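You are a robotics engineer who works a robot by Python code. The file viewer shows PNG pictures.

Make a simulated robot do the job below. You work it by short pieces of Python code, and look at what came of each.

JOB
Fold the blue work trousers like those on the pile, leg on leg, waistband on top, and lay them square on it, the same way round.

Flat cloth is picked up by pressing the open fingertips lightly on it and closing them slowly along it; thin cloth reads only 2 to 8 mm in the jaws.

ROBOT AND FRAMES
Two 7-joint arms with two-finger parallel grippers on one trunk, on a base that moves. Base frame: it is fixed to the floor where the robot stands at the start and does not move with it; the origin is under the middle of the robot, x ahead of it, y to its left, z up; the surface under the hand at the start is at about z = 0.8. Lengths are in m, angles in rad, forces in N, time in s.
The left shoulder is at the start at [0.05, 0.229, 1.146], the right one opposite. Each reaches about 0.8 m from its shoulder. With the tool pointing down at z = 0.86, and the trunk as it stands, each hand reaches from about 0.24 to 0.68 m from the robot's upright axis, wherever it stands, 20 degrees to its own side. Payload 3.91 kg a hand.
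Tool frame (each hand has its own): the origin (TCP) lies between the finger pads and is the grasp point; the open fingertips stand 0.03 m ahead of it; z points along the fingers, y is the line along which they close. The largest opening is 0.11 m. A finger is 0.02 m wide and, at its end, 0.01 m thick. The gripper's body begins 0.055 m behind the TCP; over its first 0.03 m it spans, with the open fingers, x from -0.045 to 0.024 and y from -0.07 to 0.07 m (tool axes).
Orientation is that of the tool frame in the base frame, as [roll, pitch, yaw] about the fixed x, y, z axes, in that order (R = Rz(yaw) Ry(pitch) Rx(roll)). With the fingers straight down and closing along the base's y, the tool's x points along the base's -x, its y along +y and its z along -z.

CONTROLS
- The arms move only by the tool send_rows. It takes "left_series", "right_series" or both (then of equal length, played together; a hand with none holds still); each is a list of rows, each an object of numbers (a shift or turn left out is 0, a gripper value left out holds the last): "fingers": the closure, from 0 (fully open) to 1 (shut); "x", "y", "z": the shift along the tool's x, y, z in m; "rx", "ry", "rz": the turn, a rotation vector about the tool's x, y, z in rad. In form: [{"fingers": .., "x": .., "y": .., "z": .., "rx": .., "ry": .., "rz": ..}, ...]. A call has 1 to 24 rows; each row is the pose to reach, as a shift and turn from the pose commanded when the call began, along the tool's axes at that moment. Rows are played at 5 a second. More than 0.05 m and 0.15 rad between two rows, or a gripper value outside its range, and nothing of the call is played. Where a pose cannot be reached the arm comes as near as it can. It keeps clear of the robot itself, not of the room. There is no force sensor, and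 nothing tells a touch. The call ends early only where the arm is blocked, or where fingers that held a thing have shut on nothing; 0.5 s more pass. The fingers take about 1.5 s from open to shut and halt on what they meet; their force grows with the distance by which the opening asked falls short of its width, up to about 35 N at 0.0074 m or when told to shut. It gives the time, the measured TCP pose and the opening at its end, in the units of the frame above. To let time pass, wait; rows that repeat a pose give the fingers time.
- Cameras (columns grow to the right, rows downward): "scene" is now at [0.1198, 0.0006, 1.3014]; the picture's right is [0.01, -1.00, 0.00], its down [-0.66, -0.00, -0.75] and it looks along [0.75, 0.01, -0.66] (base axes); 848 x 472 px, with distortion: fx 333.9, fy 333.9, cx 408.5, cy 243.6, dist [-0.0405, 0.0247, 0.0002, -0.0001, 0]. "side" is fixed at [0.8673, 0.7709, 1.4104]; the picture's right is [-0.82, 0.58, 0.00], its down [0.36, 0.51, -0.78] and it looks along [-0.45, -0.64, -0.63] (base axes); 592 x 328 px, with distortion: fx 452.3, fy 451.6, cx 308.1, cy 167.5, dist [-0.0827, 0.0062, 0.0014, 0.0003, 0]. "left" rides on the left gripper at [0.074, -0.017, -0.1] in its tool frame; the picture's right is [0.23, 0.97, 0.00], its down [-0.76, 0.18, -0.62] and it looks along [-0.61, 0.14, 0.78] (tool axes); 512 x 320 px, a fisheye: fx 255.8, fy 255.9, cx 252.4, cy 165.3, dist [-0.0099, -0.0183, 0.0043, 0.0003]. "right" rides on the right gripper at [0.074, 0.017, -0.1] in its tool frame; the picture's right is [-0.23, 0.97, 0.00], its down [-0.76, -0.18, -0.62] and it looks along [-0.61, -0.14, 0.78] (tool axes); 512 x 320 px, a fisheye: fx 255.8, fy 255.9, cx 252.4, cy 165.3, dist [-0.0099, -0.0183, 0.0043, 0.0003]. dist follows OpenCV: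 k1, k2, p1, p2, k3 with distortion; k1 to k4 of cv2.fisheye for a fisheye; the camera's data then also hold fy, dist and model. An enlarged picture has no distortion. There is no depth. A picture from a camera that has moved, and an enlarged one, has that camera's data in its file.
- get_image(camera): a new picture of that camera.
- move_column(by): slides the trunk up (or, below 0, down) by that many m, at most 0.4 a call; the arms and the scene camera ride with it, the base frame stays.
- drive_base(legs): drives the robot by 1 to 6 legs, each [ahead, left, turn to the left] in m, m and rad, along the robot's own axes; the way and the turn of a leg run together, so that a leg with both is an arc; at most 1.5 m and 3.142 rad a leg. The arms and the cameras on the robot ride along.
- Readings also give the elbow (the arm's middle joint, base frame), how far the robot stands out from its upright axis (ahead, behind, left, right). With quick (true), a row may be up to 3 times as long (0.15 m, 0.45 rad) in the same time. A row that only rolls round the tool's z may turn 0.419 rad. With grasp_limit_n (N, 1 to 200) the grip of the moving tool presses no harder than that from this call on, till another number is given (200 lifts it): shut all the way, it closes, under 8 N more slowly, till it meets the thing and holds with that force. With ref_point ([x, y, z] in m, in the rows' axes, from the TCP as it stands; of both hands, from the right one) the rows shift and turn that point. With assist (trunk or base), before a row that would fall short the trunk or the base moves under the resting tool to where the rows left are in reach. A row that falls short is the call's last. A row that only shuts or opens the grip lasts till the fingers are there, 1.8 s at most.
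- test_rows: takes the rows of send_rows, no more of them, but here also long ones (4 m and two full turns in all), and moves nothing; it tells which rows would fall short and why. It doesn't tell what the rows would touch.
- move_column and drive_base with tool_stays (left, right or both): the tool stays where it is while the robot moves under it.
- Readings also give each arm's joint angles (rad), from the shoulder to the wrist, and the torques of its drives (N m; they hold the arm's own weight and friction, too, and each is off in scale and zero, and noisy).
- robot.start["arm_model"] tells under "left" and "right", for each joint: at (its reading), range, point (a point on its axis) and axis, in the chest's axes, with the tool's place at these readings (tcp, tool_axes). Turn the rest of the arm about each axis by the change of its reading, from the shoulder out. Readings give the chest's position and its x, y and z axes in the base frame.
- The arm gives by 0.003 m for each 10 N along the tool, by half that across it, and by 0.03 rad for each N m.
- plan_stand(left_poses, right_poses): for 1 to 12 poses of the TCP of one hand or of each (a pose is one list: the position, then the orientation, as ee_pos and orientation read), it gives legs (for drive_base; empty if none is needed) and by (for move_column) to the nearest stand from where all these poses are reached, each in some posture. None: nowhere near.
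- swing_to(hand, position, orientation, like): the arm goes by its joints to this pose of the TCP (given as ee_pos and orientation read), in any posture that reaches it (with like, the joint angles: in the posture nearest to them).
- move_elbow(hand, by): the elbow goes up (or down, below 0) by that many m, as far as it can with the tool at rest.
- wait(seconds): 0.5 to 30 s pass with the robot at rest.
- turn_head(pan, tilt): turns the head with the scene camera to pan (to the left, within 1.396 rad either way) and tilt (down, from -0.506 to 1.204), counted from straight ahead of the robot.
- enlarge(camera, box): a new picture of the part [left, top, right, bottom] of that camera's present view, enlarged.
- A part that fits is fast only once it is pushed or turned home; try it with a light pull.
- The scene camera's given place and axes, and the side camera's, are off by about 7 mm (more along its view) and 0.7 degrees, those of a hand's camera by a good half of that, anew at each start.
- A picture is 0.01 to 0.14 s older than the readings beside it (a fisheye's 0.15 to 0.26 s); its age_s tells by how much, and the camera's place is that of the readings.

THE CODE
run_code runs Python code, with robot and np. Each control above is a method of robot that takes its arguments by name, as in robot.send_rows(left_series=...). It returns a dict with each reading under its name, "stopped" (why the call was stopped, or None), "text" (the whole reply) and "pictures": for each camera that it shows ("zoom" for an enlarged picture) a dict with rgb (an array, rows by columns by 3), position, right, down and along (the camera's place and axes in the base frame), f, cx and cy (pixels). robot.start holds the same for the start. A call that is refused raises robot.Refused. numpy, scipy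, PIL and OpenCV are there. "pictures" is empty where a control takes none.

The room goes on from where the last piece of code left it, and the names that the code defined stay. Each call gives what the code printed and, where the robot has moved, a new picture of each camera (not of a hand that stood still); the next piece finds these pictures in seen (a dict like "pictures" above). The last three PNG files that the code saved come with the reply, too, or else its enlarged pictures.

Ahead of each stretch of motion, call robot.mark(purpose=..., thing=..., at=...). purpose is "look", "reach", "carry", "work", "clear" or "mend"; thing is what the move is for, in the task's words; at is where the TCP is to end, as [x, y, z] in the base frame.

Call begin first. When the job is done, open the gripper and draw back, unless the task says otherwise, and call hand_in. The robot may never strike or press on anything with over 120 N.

Request:
begin()

```text
The code runs in /workdir/runs/start0.
time_s: 0.0
left_ee_pos: [0.3365, 0.4132, 1.0685]
left_orientation: [3.142, 0.007, -3.14]
left_gripper_width: 0.11
left_joint angles: [2.662, 1.515, -2.309, 2.023, 1.773, -1.857, 0.518]
left_joint torques: [5.66, -9.0, 5.21, -0.97, 0.02, -0.02, 0.01]
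left_elbow: [0.0769, 0.5379, 1.168]
right_ee_pos: [0.4143, 0.0287, 1.0329]
right_orientation: [3.14, -0.003, -3.135]
right_gripper_width: 0.11
right_joint angles: [1.812, 0.18, -1.607, 1.602, -1.332, 1.569, -1.731]
right_joint torques: [13.86, -0.13, 6.92, -0.96, 0.02, 0.0, 0.03]
right_elbow: [0.3501, -0.265, 1.2179]
trunk travel left (down, up): [-0.366, 0.137]
robot x, y, heading: [-0.0011, 0.0017, 0.001]
stands out: [0.46, 0.3, 0.6, 0.32]
chest position: [-0.0, -0.0, 1.1458]
chest axes: [[1.0, 0.0, 0.0], [0.0, 1.0, 0.0], [0.0, 0.0, 1.0]]
head pan, tilt: [0.007, 0.716]
at 0 s; pictures: scene, right, left, side
```

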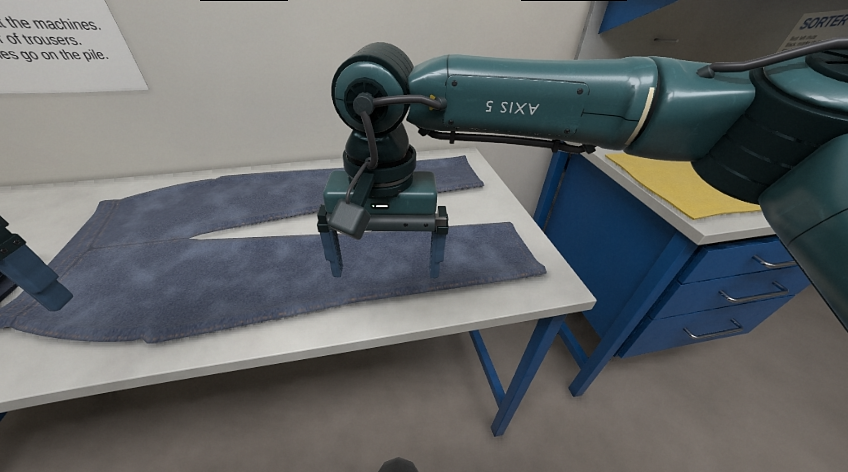

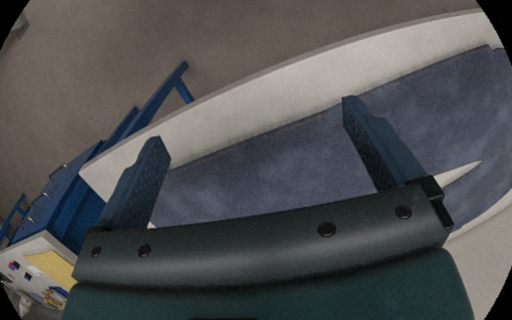

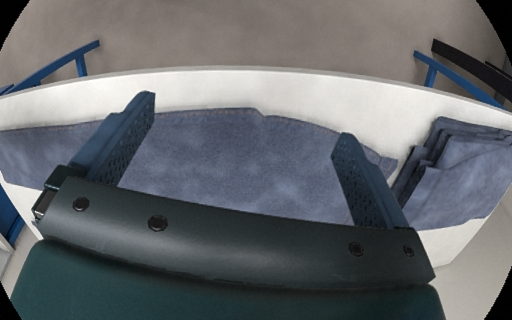

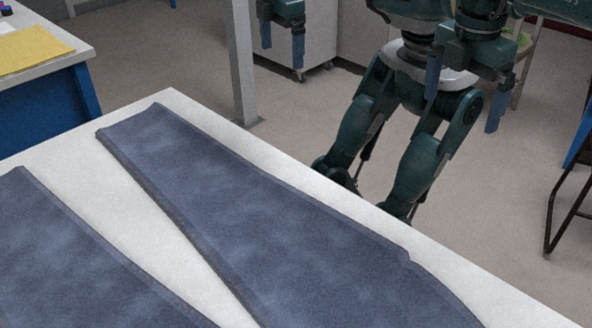

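```python
import numpy as np, cv2
from PIL import Image
s=robot.start
print(s.keys())
for k,v in s.items():
    if k not in('pictures','text'): print(k,v)
for c,p in s['pictures'].items():
    print(c,{k:(v if k!='rgb' else v.shape) for k,v in p.items()})
    Image.fromarray(p['rgb']).resize((p['rgb'].shape[1]*2,p['rgb'].shape[0]*2),Image.LANCZOS).save(f'start_{c}.png')
```

```text
dict_keys(['stopped', 'text', 'time_s', 'left_ee_pos', 'left_orientation', 'left_gripper_width', 'left_joint angles', 'left_joint torques', 'left_elbow', 'right_ee_pos', 'right_orientation', 'right_gripper_width', 'right_joint angles', 'right_joint torques', 'right_elbow', 'trunk travel left (down, up)', 'robot x, y, heading', 'stands out', 'chest position', 'chest axes', 'head pan, tilt', 'pictures', 'arm_model'])
stopped None
time_s 0.0
left_ee_pos [0.3365, 0.4132, 1.0685]
left_orientation [3.142, 0.007, -3.14]
left_gripper_width 0.11
left_joint angles [2.662, 1.515, -2.309, 2.023, 1.773, -1.857, 0.518]
left_joint torques [5.66, -9.0, 5.21, -0.97, 0.02, -0.02, 0.01]
left_elbow [0.0769, 0.5379, 1.168]
right_ee_pos [0.4143, 0.0287, 1.0329]
right_orientation [3.14, -0.003, -3.135]
right_gripper_width 0.11
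right_joint angles [1.812, 0.18, -1.607, 1.602, -1.332, 1.569, -1.731]
right_joint torques [13.86, -0.13, 6.92, -0.96, 0.02, 0.0, 0.03]
right_elbow [0.3501, -0.265, 1.2179]
trunk travel left (down, up) [-0.366, 0.137]
robot x, y, heading [-0.0011, 0.0017, 0.001]
stands out [0.46, 0.3, 0.6, 0.32]
chest position [-0.0, -0.0, 1.1458]
chest axes [[1.0, 0.0, 0.0], [0.0, 1.0, 0.0], [0.0, 0.0, 1.0]]
head pan, tilt [0.007, 0.716]
arm_model {'left': {'at': [2.66163, 1.51495, -2.30872, 2.02301, 1.77238, -1.85686, 0.51801], 'range': [[-1.15192, 2.96706], [-0.40143, 2.56563], [-2.56563, 2.56563], [0.03491, 2.51327], [-2.86234, 2.86234], [-2.00713, 2.00713], [-3.00197, 3.00197]], 'point': [[0.05, 0.1646, 0.0], [0.05, 0.229, 0.0], [0.0524, 0.3219, 0.0046], [0.0767, 0.5377, 0.0222], [0.1653, 0.5098, 0.0538], [0.3351, 0.4132, 0.1126], [0.3355, 0.4132, 0.0576]], 'axis': [[0.0, -1.0, 0.0], [-0.887, 0.0, 0.4617], [-0.0258, -0.9984, -0.0495], [0.3461, 0.0376, -0.9375], [-0.8323, 0.4735, -0.2883], [-0.4936, -0.8697, -0.0034], [-0.0072, 0.0001, 1.0]], 'slides': [False, False, False, False, False, False, False], 'tcp': [0.3365, 0.4132, -0.0774], 'tool_axes': [[-1.0, -0.0017, -0.0072], [-0.0017, 1.0, -0.0002], [0.0072, -0.0001, -1.0]]}, 'right': {'at': [1.81095, 0.18047, -1.60727, 1.60239, -1.33151, 1.56957, -1.73102], 'range': [[-1.15192, 2.96706], [-0.40143, 2.56563], [-2.56563, 2.56563], [0.03491, 2.51327], [-2.86234, 2.86234], [-2.00713, 2.00713], [-3.00197, 3.00197]], 'point': [[0.05, -0.1646, 0.0], [0.05, -0.229, 0.0], [0.1389, -0.2457, 0.0218], [0.3499, -0.265, 0.0727], [0.3837, -0.1731, 0.0774], [0.4149, 0.0285, 0.0773], [0.4147, 0.0286, 0.0223]], 'axis': [[0.0, -1.0, 0.0], [0.2379, 0.0, -0.9713], [0.9555, -0.1795, 0.2341], [-0.2314, 0.0359, 0.9722], [0.1526, 0.9883, -0.0002], [-0.9883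, 0.1526, 0.003], [-0.0028, 0.0016, -1.0]], 'slides': [False, False, False, False, False, False, False], 'tcp': [0.4143, 0.0288, -0.1127], 'tool_axes': [[-1.0, -0.0069, 0.0028], [-0.0069, 1.0, 0.0016], [-0.0028, 0.0016, -1.0]]}}
scene {'position': array([1.1980e-01, 6.0000e-04, 1.3014e+00]), 'right': array([ 0.0066, -1.    ,  0.    ]), 'down': array([-0.6561, -0.0043, -0.7547]), 'along': array([ 0.7547,  0.005 , -0.6561]), 'f': 333.9, 'cx': 408.5, 'cy': 243.6, 'fy': 333.9, 'dist': array([-0.0405,  0.0247,  0.0002, -0.0001,  0.    ]), 'model': 'radial', 'age_s': 0.037, 'rgb': (472, 848, 3)}
right {'position': array([0.3411, 0.046 , 1.1332]), 'right': array([0.2196, 0.9756, 0.0021]), 'down': array([ 0.7645, -0.1735,  0.6209]), 'along': array([ 0.6062, -0.1347, -0.7839]), 'f': 255.8, 'cx': 252.4, 'cy': 165.3, 'fy': 255.9, 'dist': array([-0.0099, -0.0183,  0.0043,  0.0003]), 'model': 'fisheye', 'age_s': 0.222, 'rgb': (320, 512, 3)}
left {'position': array([0.2626, 0.3966, 1.1682]), 'right': array([-2.299e-01,  9.732e-01, -6.000e-04]), 'down': array([0.7564, 0.1791, 0.629 ]), 'along': array([ 0.6123,  0.1441, -0.7774]), 'f': 255.8, 'cx': 252.4, 'cy': 165.3, 'fy': 255.9, 'dist': array([-0.0099, -0.0183,  0.0043,  0.0003]), 'model': 'fisheye', 'age_s': 0.172, 'rgb': (320, 512, 3)}
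side {'position': array([0.8673, 0.7709, 1.4104]), 'right': array([-0.8173,  0.5763,  0.    ]), 'down': array([ 0.3612,  0.5122, -0.7792]), 'along': array([-0.449 , -0.6368, -0.6268]), 'f': 452.3, 'cx': 308.1, 'cy': 167.5, 'fy': 451.6, 'dist': array([-0.0827,  0.0062,  0.0014,  0.0003,  0.    ]), 'model': 'radial', 'age_s': 0.051, 'rgb': (328, 592, 3)}
at 0 s; pictures: start_right.png, start_left.png, start_side.png
```

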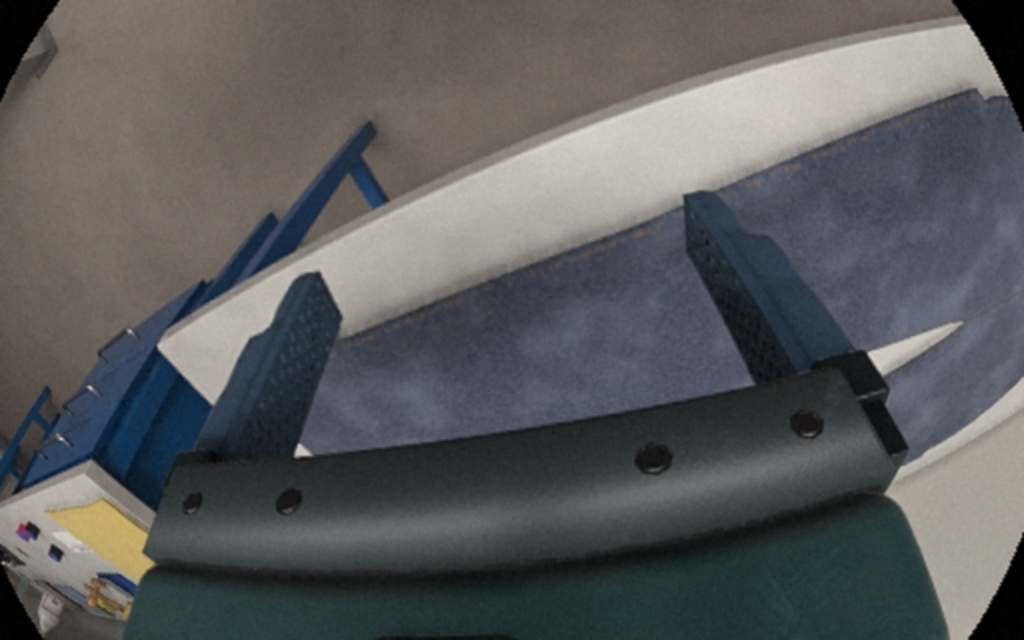

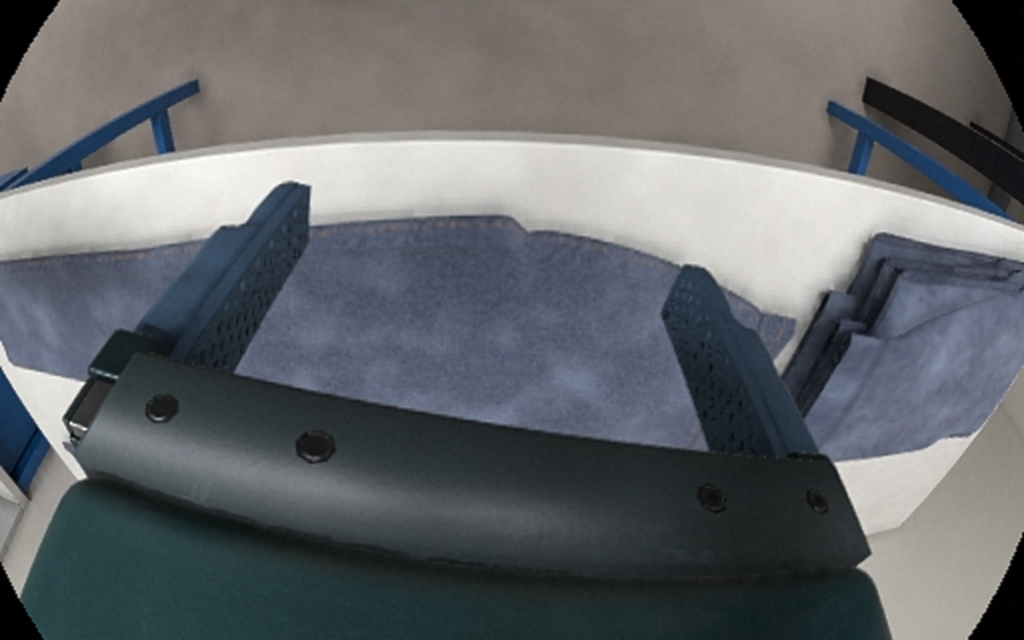

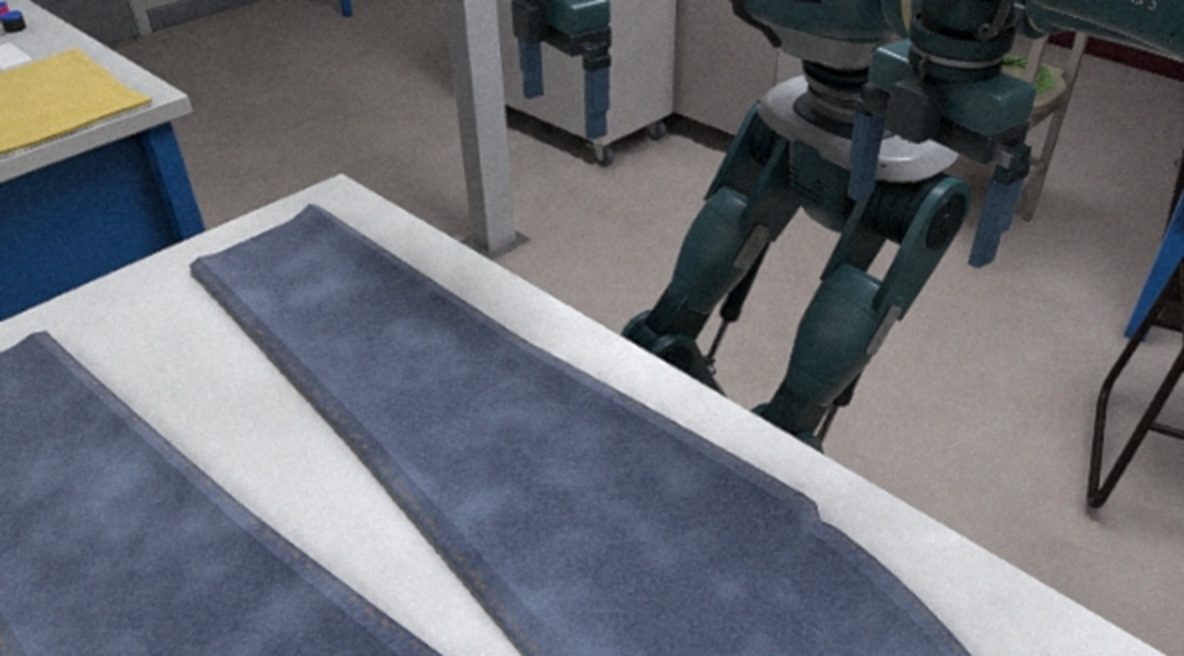

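```python
robot.mark(purpose="look", thing="pile of folded trousers", at=[0.3365,0.4132,1.0685])
r=robot.turn_head(pan=0.75,tilt=0.65)
print(r['text'])
p=robot.get_image(camera='scene')['pictures']['scene']
P1=p
Image.fromarray(p['rgb']).resize((1696,944),Image.LANCZOS).save('a.png')
```

```text
time_s: 1.5
left_ee_pos: [0.3365, 0.4132, 1.0685]
left_orientation: [3.142, 0.007, -3.14]
left_gripper_width: 0.11
left_joint angles: [2.662, 1.515, -2.309, 2.023, 1.773, -1.857, 0.518]
left_joint torques: [5.52, -9.09, 5.14, -0.95, 0.0, 0.01, 0.0]
left_elbow: [0.0769, 0.5379, 1.168]
right_ee_pos: [0.4144, 0.0287, 1.0329]
right_orientation: [3.14, -0.003, -3.135]
right_gripper_width: 0.11
right_joint angles: [1.812, 0.18, -1.607, 1.602, -1.332, 1.569, -1.731]
right_joint torques: [14.01, 0.14, 7.05, -1.12, 0.06, 0.02, 0.09]
right_elbow: [0.3501, -0.265, 1.2179]
trunk travel left (down, up): [-0.366, 0.137]
robot x, y, heading: [-0.0011, 0.0017, 0.001]
stands out: [0.46, 0.3, 0.6, 0.32]
chest position: [-0.0, -0.0, 1.1458]
chest axes: [[1.0, 0.0, 0.0], [0.0, 1.0, 0.0], [0.0, 0.0, 1.0]]
head pan, tilt: [0.749, 0.648]
at 2 s; pictures: scene, side, a.png
```

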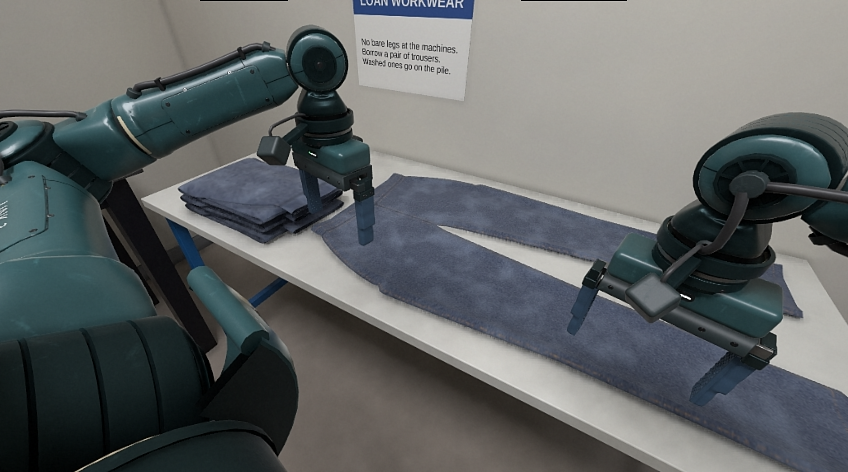

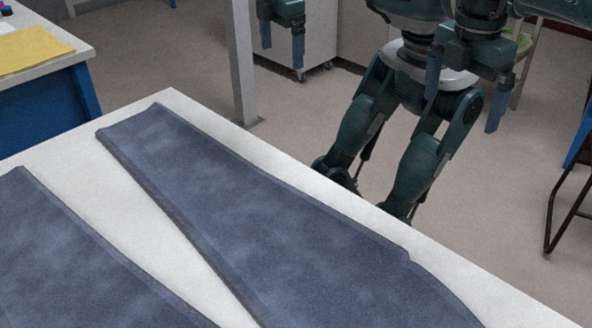

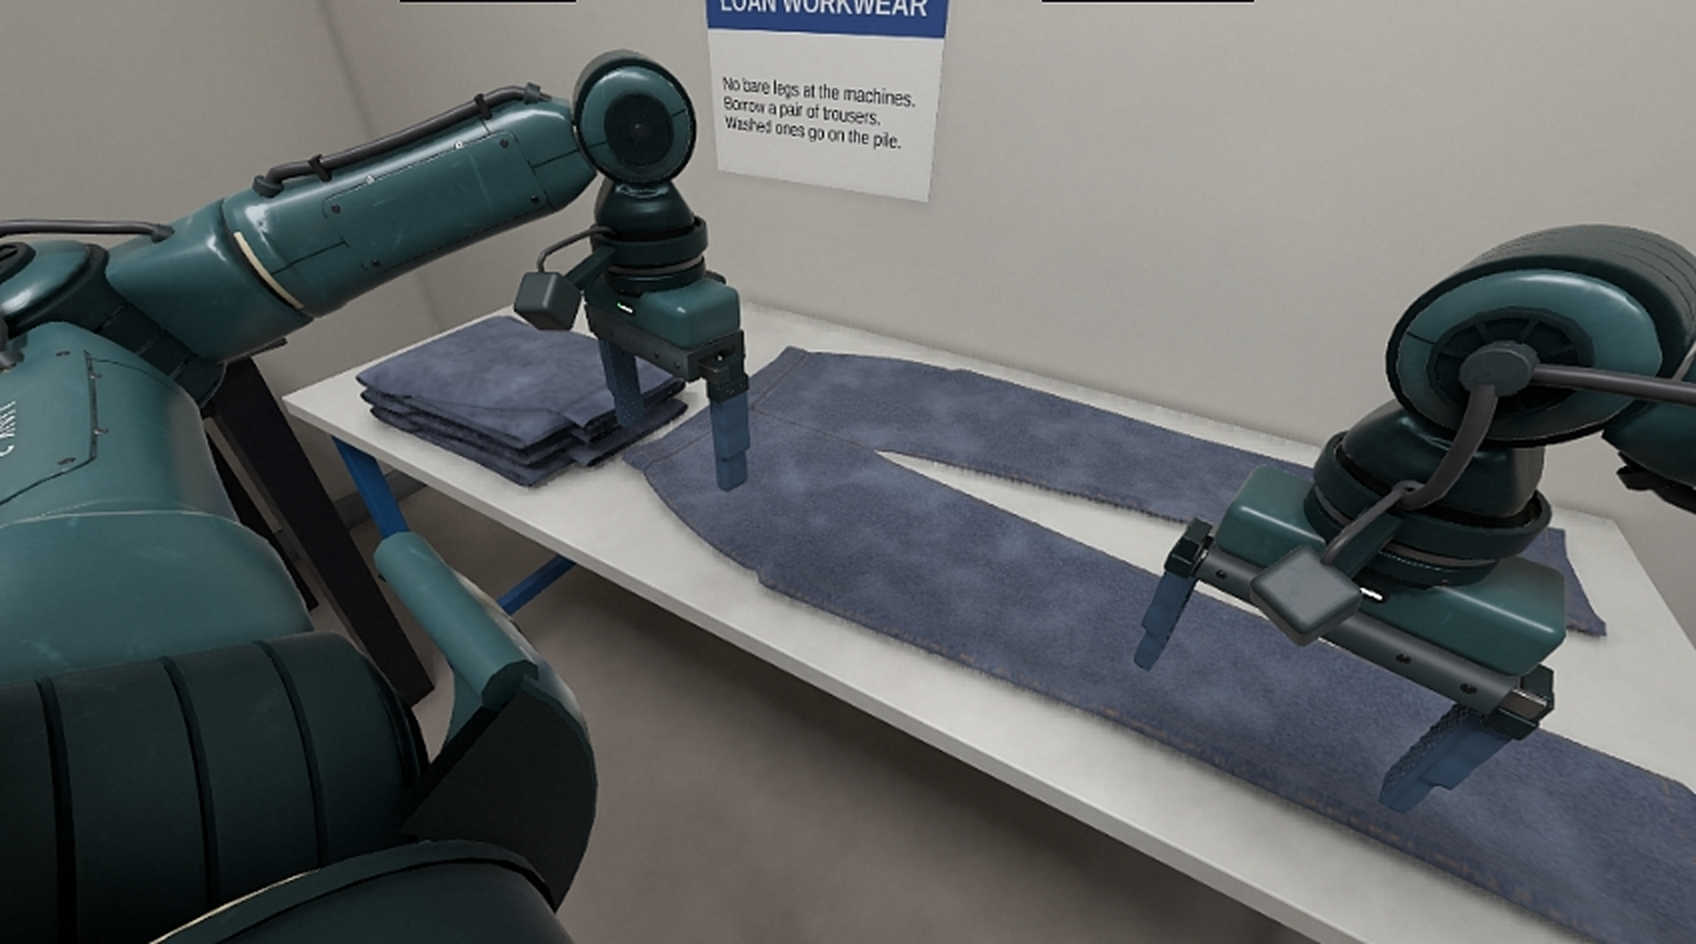

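```python
def proj(p,X):
    X=np.atleast_2d(np.array(X,float))-p['position']
    x=X@p['right'];y=X@p['down'];z=X@p['along']
    fy=p.get('fy',p['f']); d=p.get('dist',None); m=p.get('model',None)
    if m=='fisheye':
        r=np.hypot(x,y)+1e-12; th=np.arctan2(r,z)
        td=th*(1+d[0]*th**2+d[1]*th**4+d[2]*th**6+d[3]*th**8)
        u=td*x/r; v=td*y/r
        bad=th>1.3
    else:
        zz=np.where(z>1e-3,z,1e-3)
        a=x/zz;b=y/zz; bad=(z<=1e-3)
        if d is not None and m is not None:
            r2=a*a+b*b; k=1+d[0]*r2+d[1]*r2**2+d[4]*r2**3
            u=a*k+2*d[2]*a*b+d[3]*(r2+2*a*a); v=b*k+d[2]*(r2+2*b*b)+2*d[3]*a*b
            bad|=r2>3
        else: u,v=a,b
    out=np.stack([p['f']*u+p['cx'],fy*v+p['cy']],1); out[bad]=-1e4
    return out
def ray(p,uv):
    uv=np.array(uv,float).reshape(-1,1,2)
    K=np.array([[p['f'],0,p['cx']],[0,p.get('fy',p['f']),p['cy']],[0,0,1]])
    m=p.get('model',None)
    if m=='fisheye': n=cv2.fisheye.undistortPoints(uv,K,np.array(p['dist']))
    elif m is not None: n=cv2.undistortPointsIter(uv,K,np.array(p['dist']),None,None,(3,100,1e-9))
    else: n=cv2.undistortPoints(uv,K,None)
    n=n.reshape(-1,2)
    d=n[:,:1]*p['right']+n[:,1:]*p['down']+p['along']
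    return d/np.linalg.norm(d,axis=1,keepdims=True)
def onz(p,uv,z=0.8):
    d=ray(p,uv); t=(z-p['position'][2])/d[:,2]
    return p['position']+d*t[:,None]
def tri(obs):
    A=np.zeros((3,3));b=np.zeros(3)
    for p,uv in obs:
        d=ray(p,uv)[0];M=np.eye(3)-np.outer(d,d);A+=M;b+=M@p['position']
    X=np.linalg.solve(A,b)
    return X,[np.round(proj(p,X)[0]-uv,1) for p,uv in obs]
def topview(p,z=0.8,xr=(0.2,1.1),yr=(-0.5,1.35),s=800,grid=True):
    W=int((yr[1]-yr[0])*s);H=int((xr[1]-xr[0])*s)
    yy,xx=np.meshgrid(yr[1]-np.arange(W)/s,xr[1]-np.arange(H)/s)
    uv=proj(p,np.stack([xx.ravel(),yy.ravel(),np.full(xx.size,z)],1)).astype(np.float32)
    im=cv2.remap(p['rgb'],uv[:,0].reshape(H,W),uv[:,1].reshape(H,W),cv2.INTER_CUBIC)
    if grid:
        ov=im.copy()
        for x in np.arange(np.ceil(xr[0]*10)/10,xr[1],0.1):
            v=int(round((xr[1]-x)*s)); cv2.line(ov,(0,v),(W,v),(255,255,0),1); cv2.putText(im,f'{x:.1f}',(2,v-2),0,0.45,(255,0,0),1);cv2.putText(ov,f'{x:.1f}',(2,v-2),0,0.45,(255,0,0),1)
        for y in np.arange(np.ceil(yr[0]*10)/10,yr[1],0.1):
            u=int(round((yr[1]-y)*s)); cv2.line(ov,(u,0),(u,H),(255,255,0),1); cv2.putText(im,f'{y:.1f}',(u+2,12),0,0.45,(255,0,0),1);cv2.putText(ov,f'{y:.1f}',(u+2,12),0,0.45,(255,0,0),1)
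        im=cv2.addWeighted(im,0.7,ov,0.3,0)
    return im
def save(im,n): Image.fromarray(im).save(n)
P0=s['pictures']['scene'];S0=s['pictures']['side'];L0=s['pictures']['left'];R0=s['pictures']['right']
z=robot.enlarge(camera='scene',box=[165,140,365,260])['pictures']['zoom']; Z1=z
print(z['rgb'].shape)
save(z['rgb'],'z.png')
save(np.vstack([topview(P0),topview(P1)]),'t1.png')
save(np.vstack([topview(S0),topview(L0)]),'t2.png')
```

```text
(475, 848, 3)
at 2 s; pictures: z.png, t1.png, t2.png
```

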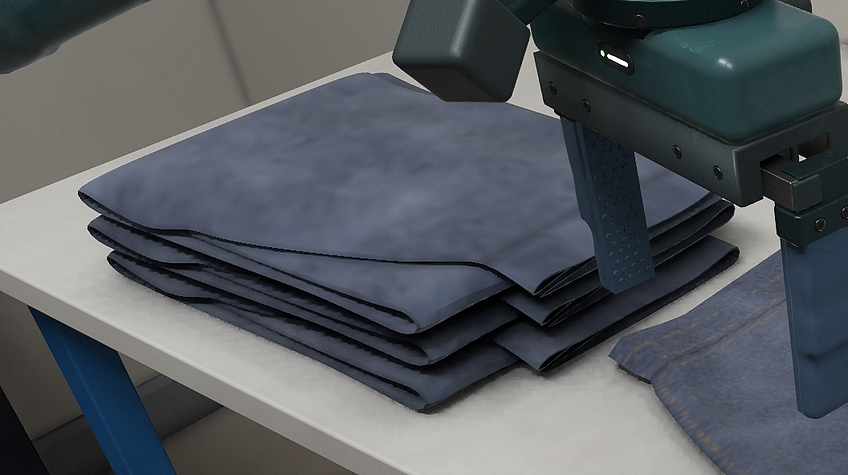

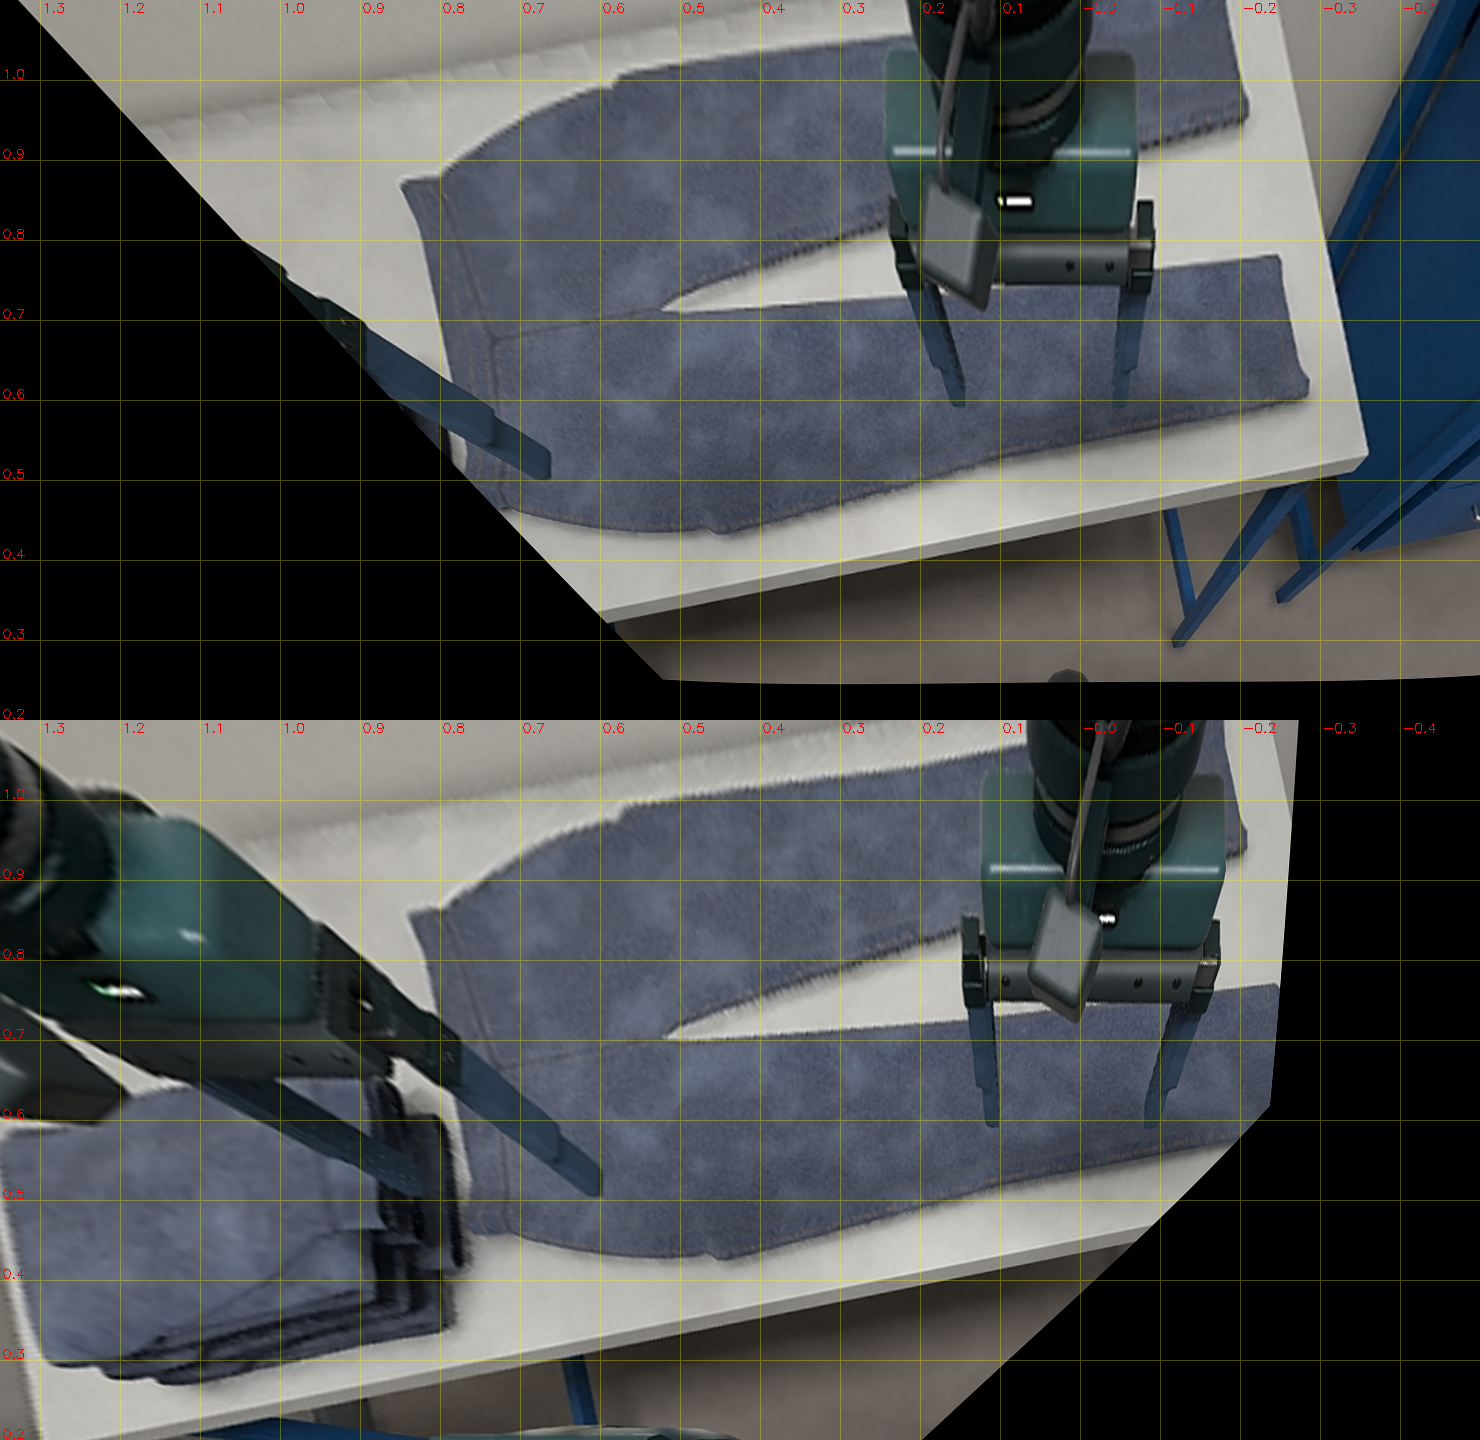

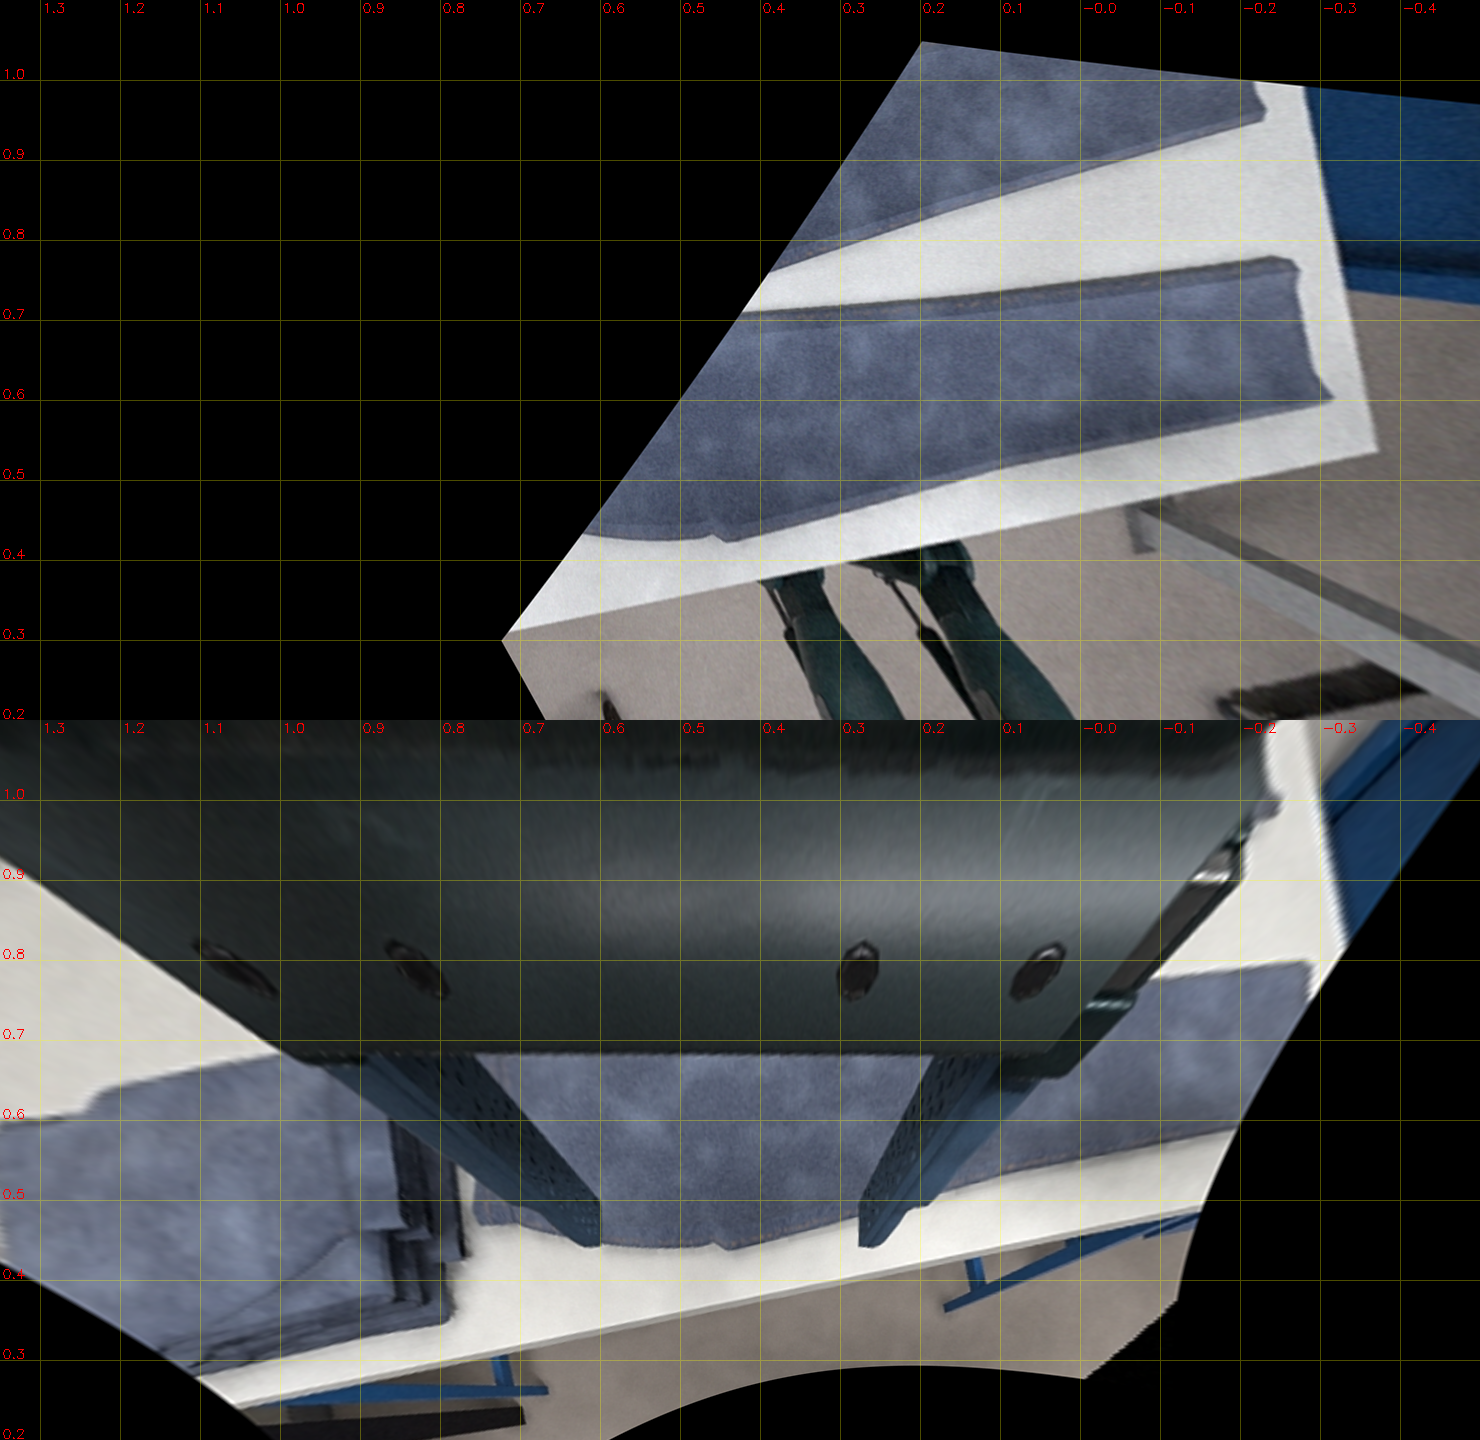

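```python
def zoom(cam,box,name=None,scale=1):
    z=robot.enlarge(camera=cam,box=box)['pictures']['zoom']
    im=z['rgb']
    if name:
        if scale!=1: im=cv2.resize(im,None,fx=scale,fy=scale,interpolation=cv2.INTER_CUBIC)
        save(im,name)
    return z
def gam(im,g=0.6): return (255*(im/255.)**g).astype(np.uint8)
Za=zoom('scene',[170,165,290,250]);Zb=zoom('scene',[250,170,370,255]);Zc=zoom('scene',[300,160,500,300])
for z,n in((Za,'za'),(Zb,'zb'),(Zc,'zc')):
    save(cv2.resize(gam(z['rgb']),None,fx=2,fy=2,interpolation=cv2.INTER_CUBIC),n+'.png')
print({k:v for k,v in Za.items() if k!='rgb'})
```

```text
{'position': array([0.0977, 0.0636, 1.3077]), 'right': array([ 0.6809, -0.7324,  0.    ]), 'down': array([-0.4419, -0.4108, -0.7975]), 'along': array([ 0.5841,  0.543 , -0.6033]), 'f': 1839.8, 'cx': 1419.2, 'cy': 439.8, 'age_s': 0.03}
at 2 s; pictures: za.png, zb.png, zc.png
```

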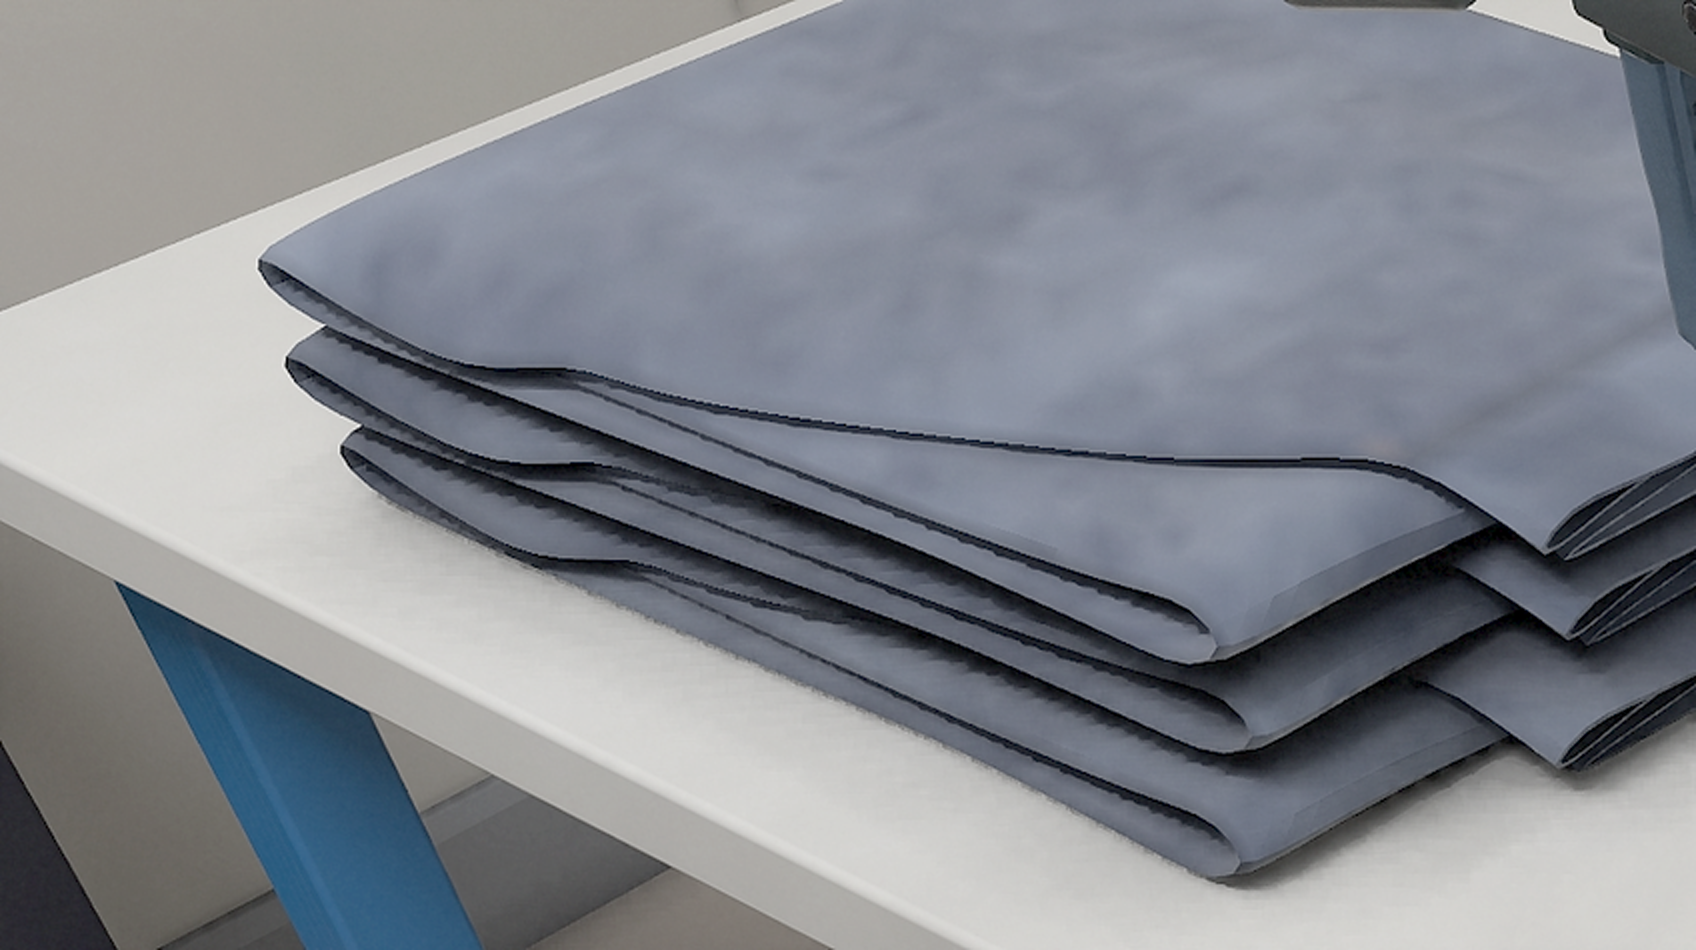

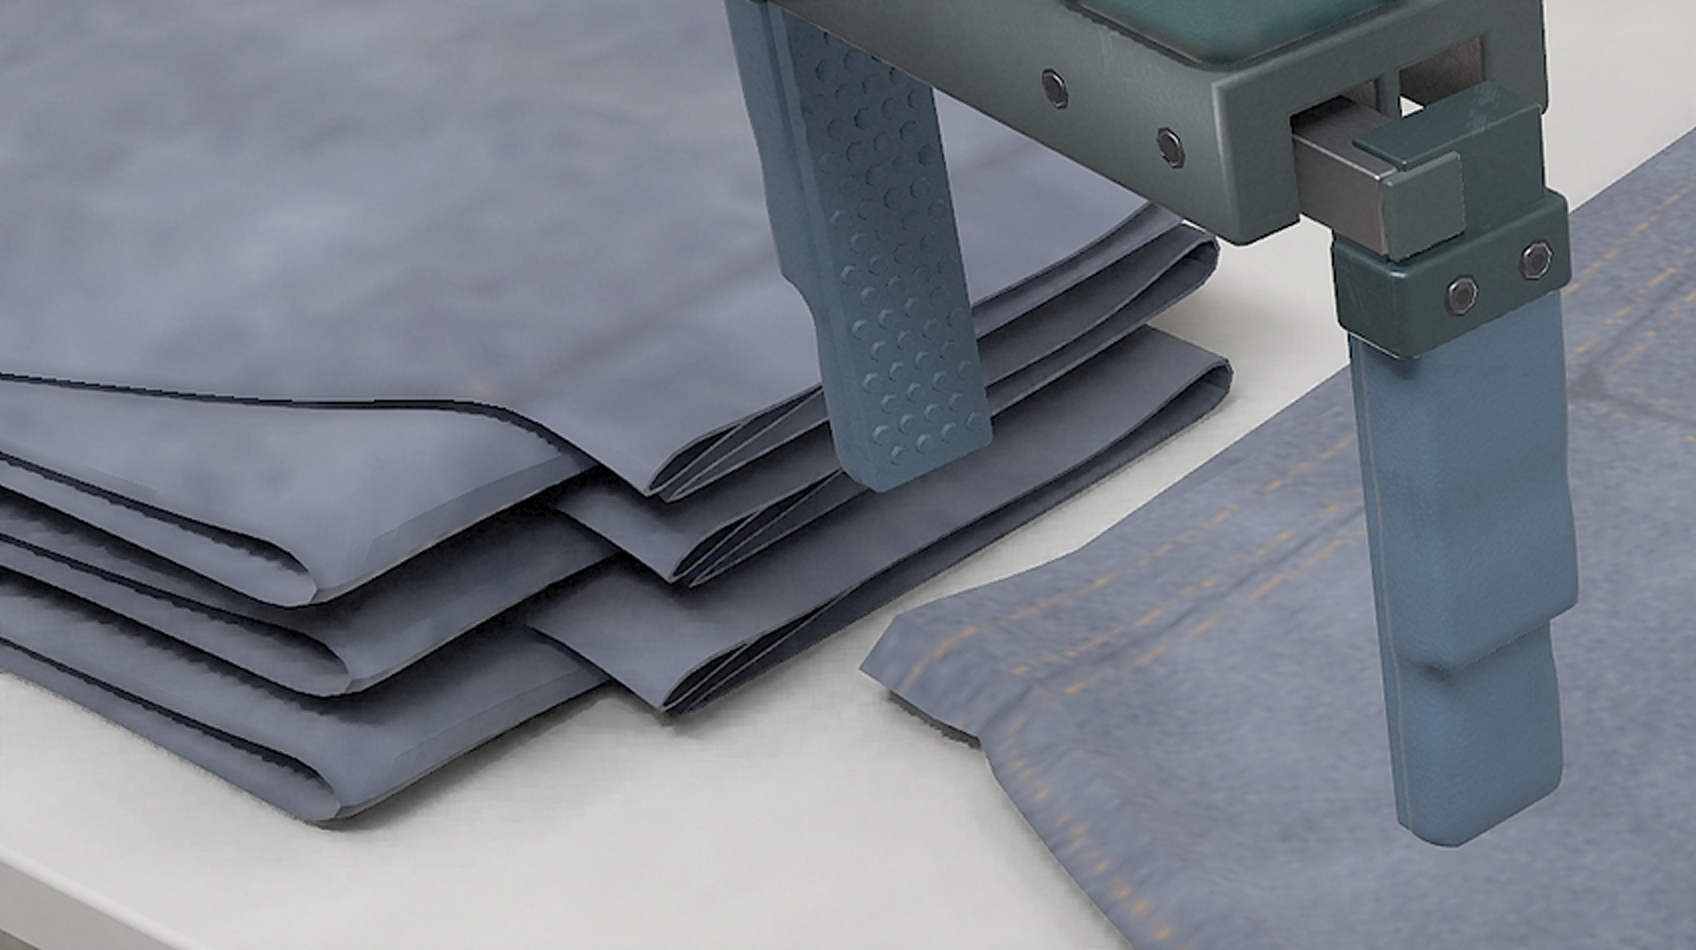

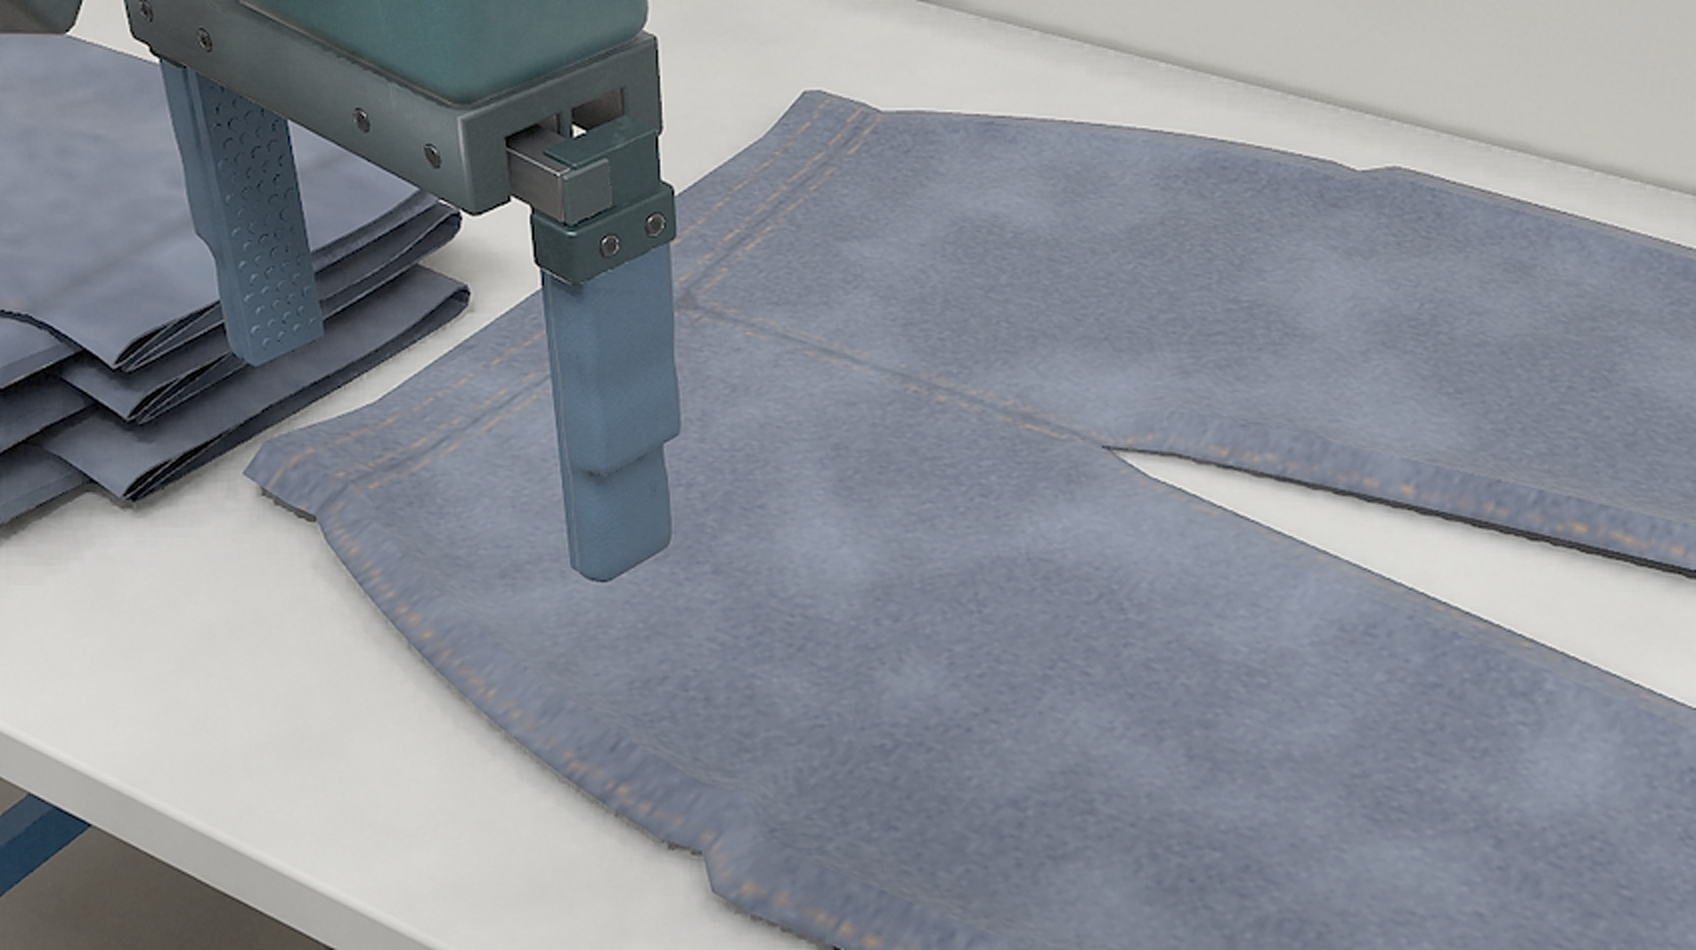

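```python
Zs1=zoom('side',[70,70,230,170],'s1.png',2)
Zs2=zoom('side',[340,200,500,300],'s2.png',2)
save(cv2.resize(P0['rgb'][130:350,420:640],None,fx=5,fy=5,interpolation=cv2.INTER_CUBIC),'p0.png')
```

```text
at 2 s; pictures: s1.png, s2.png, p0.png
```

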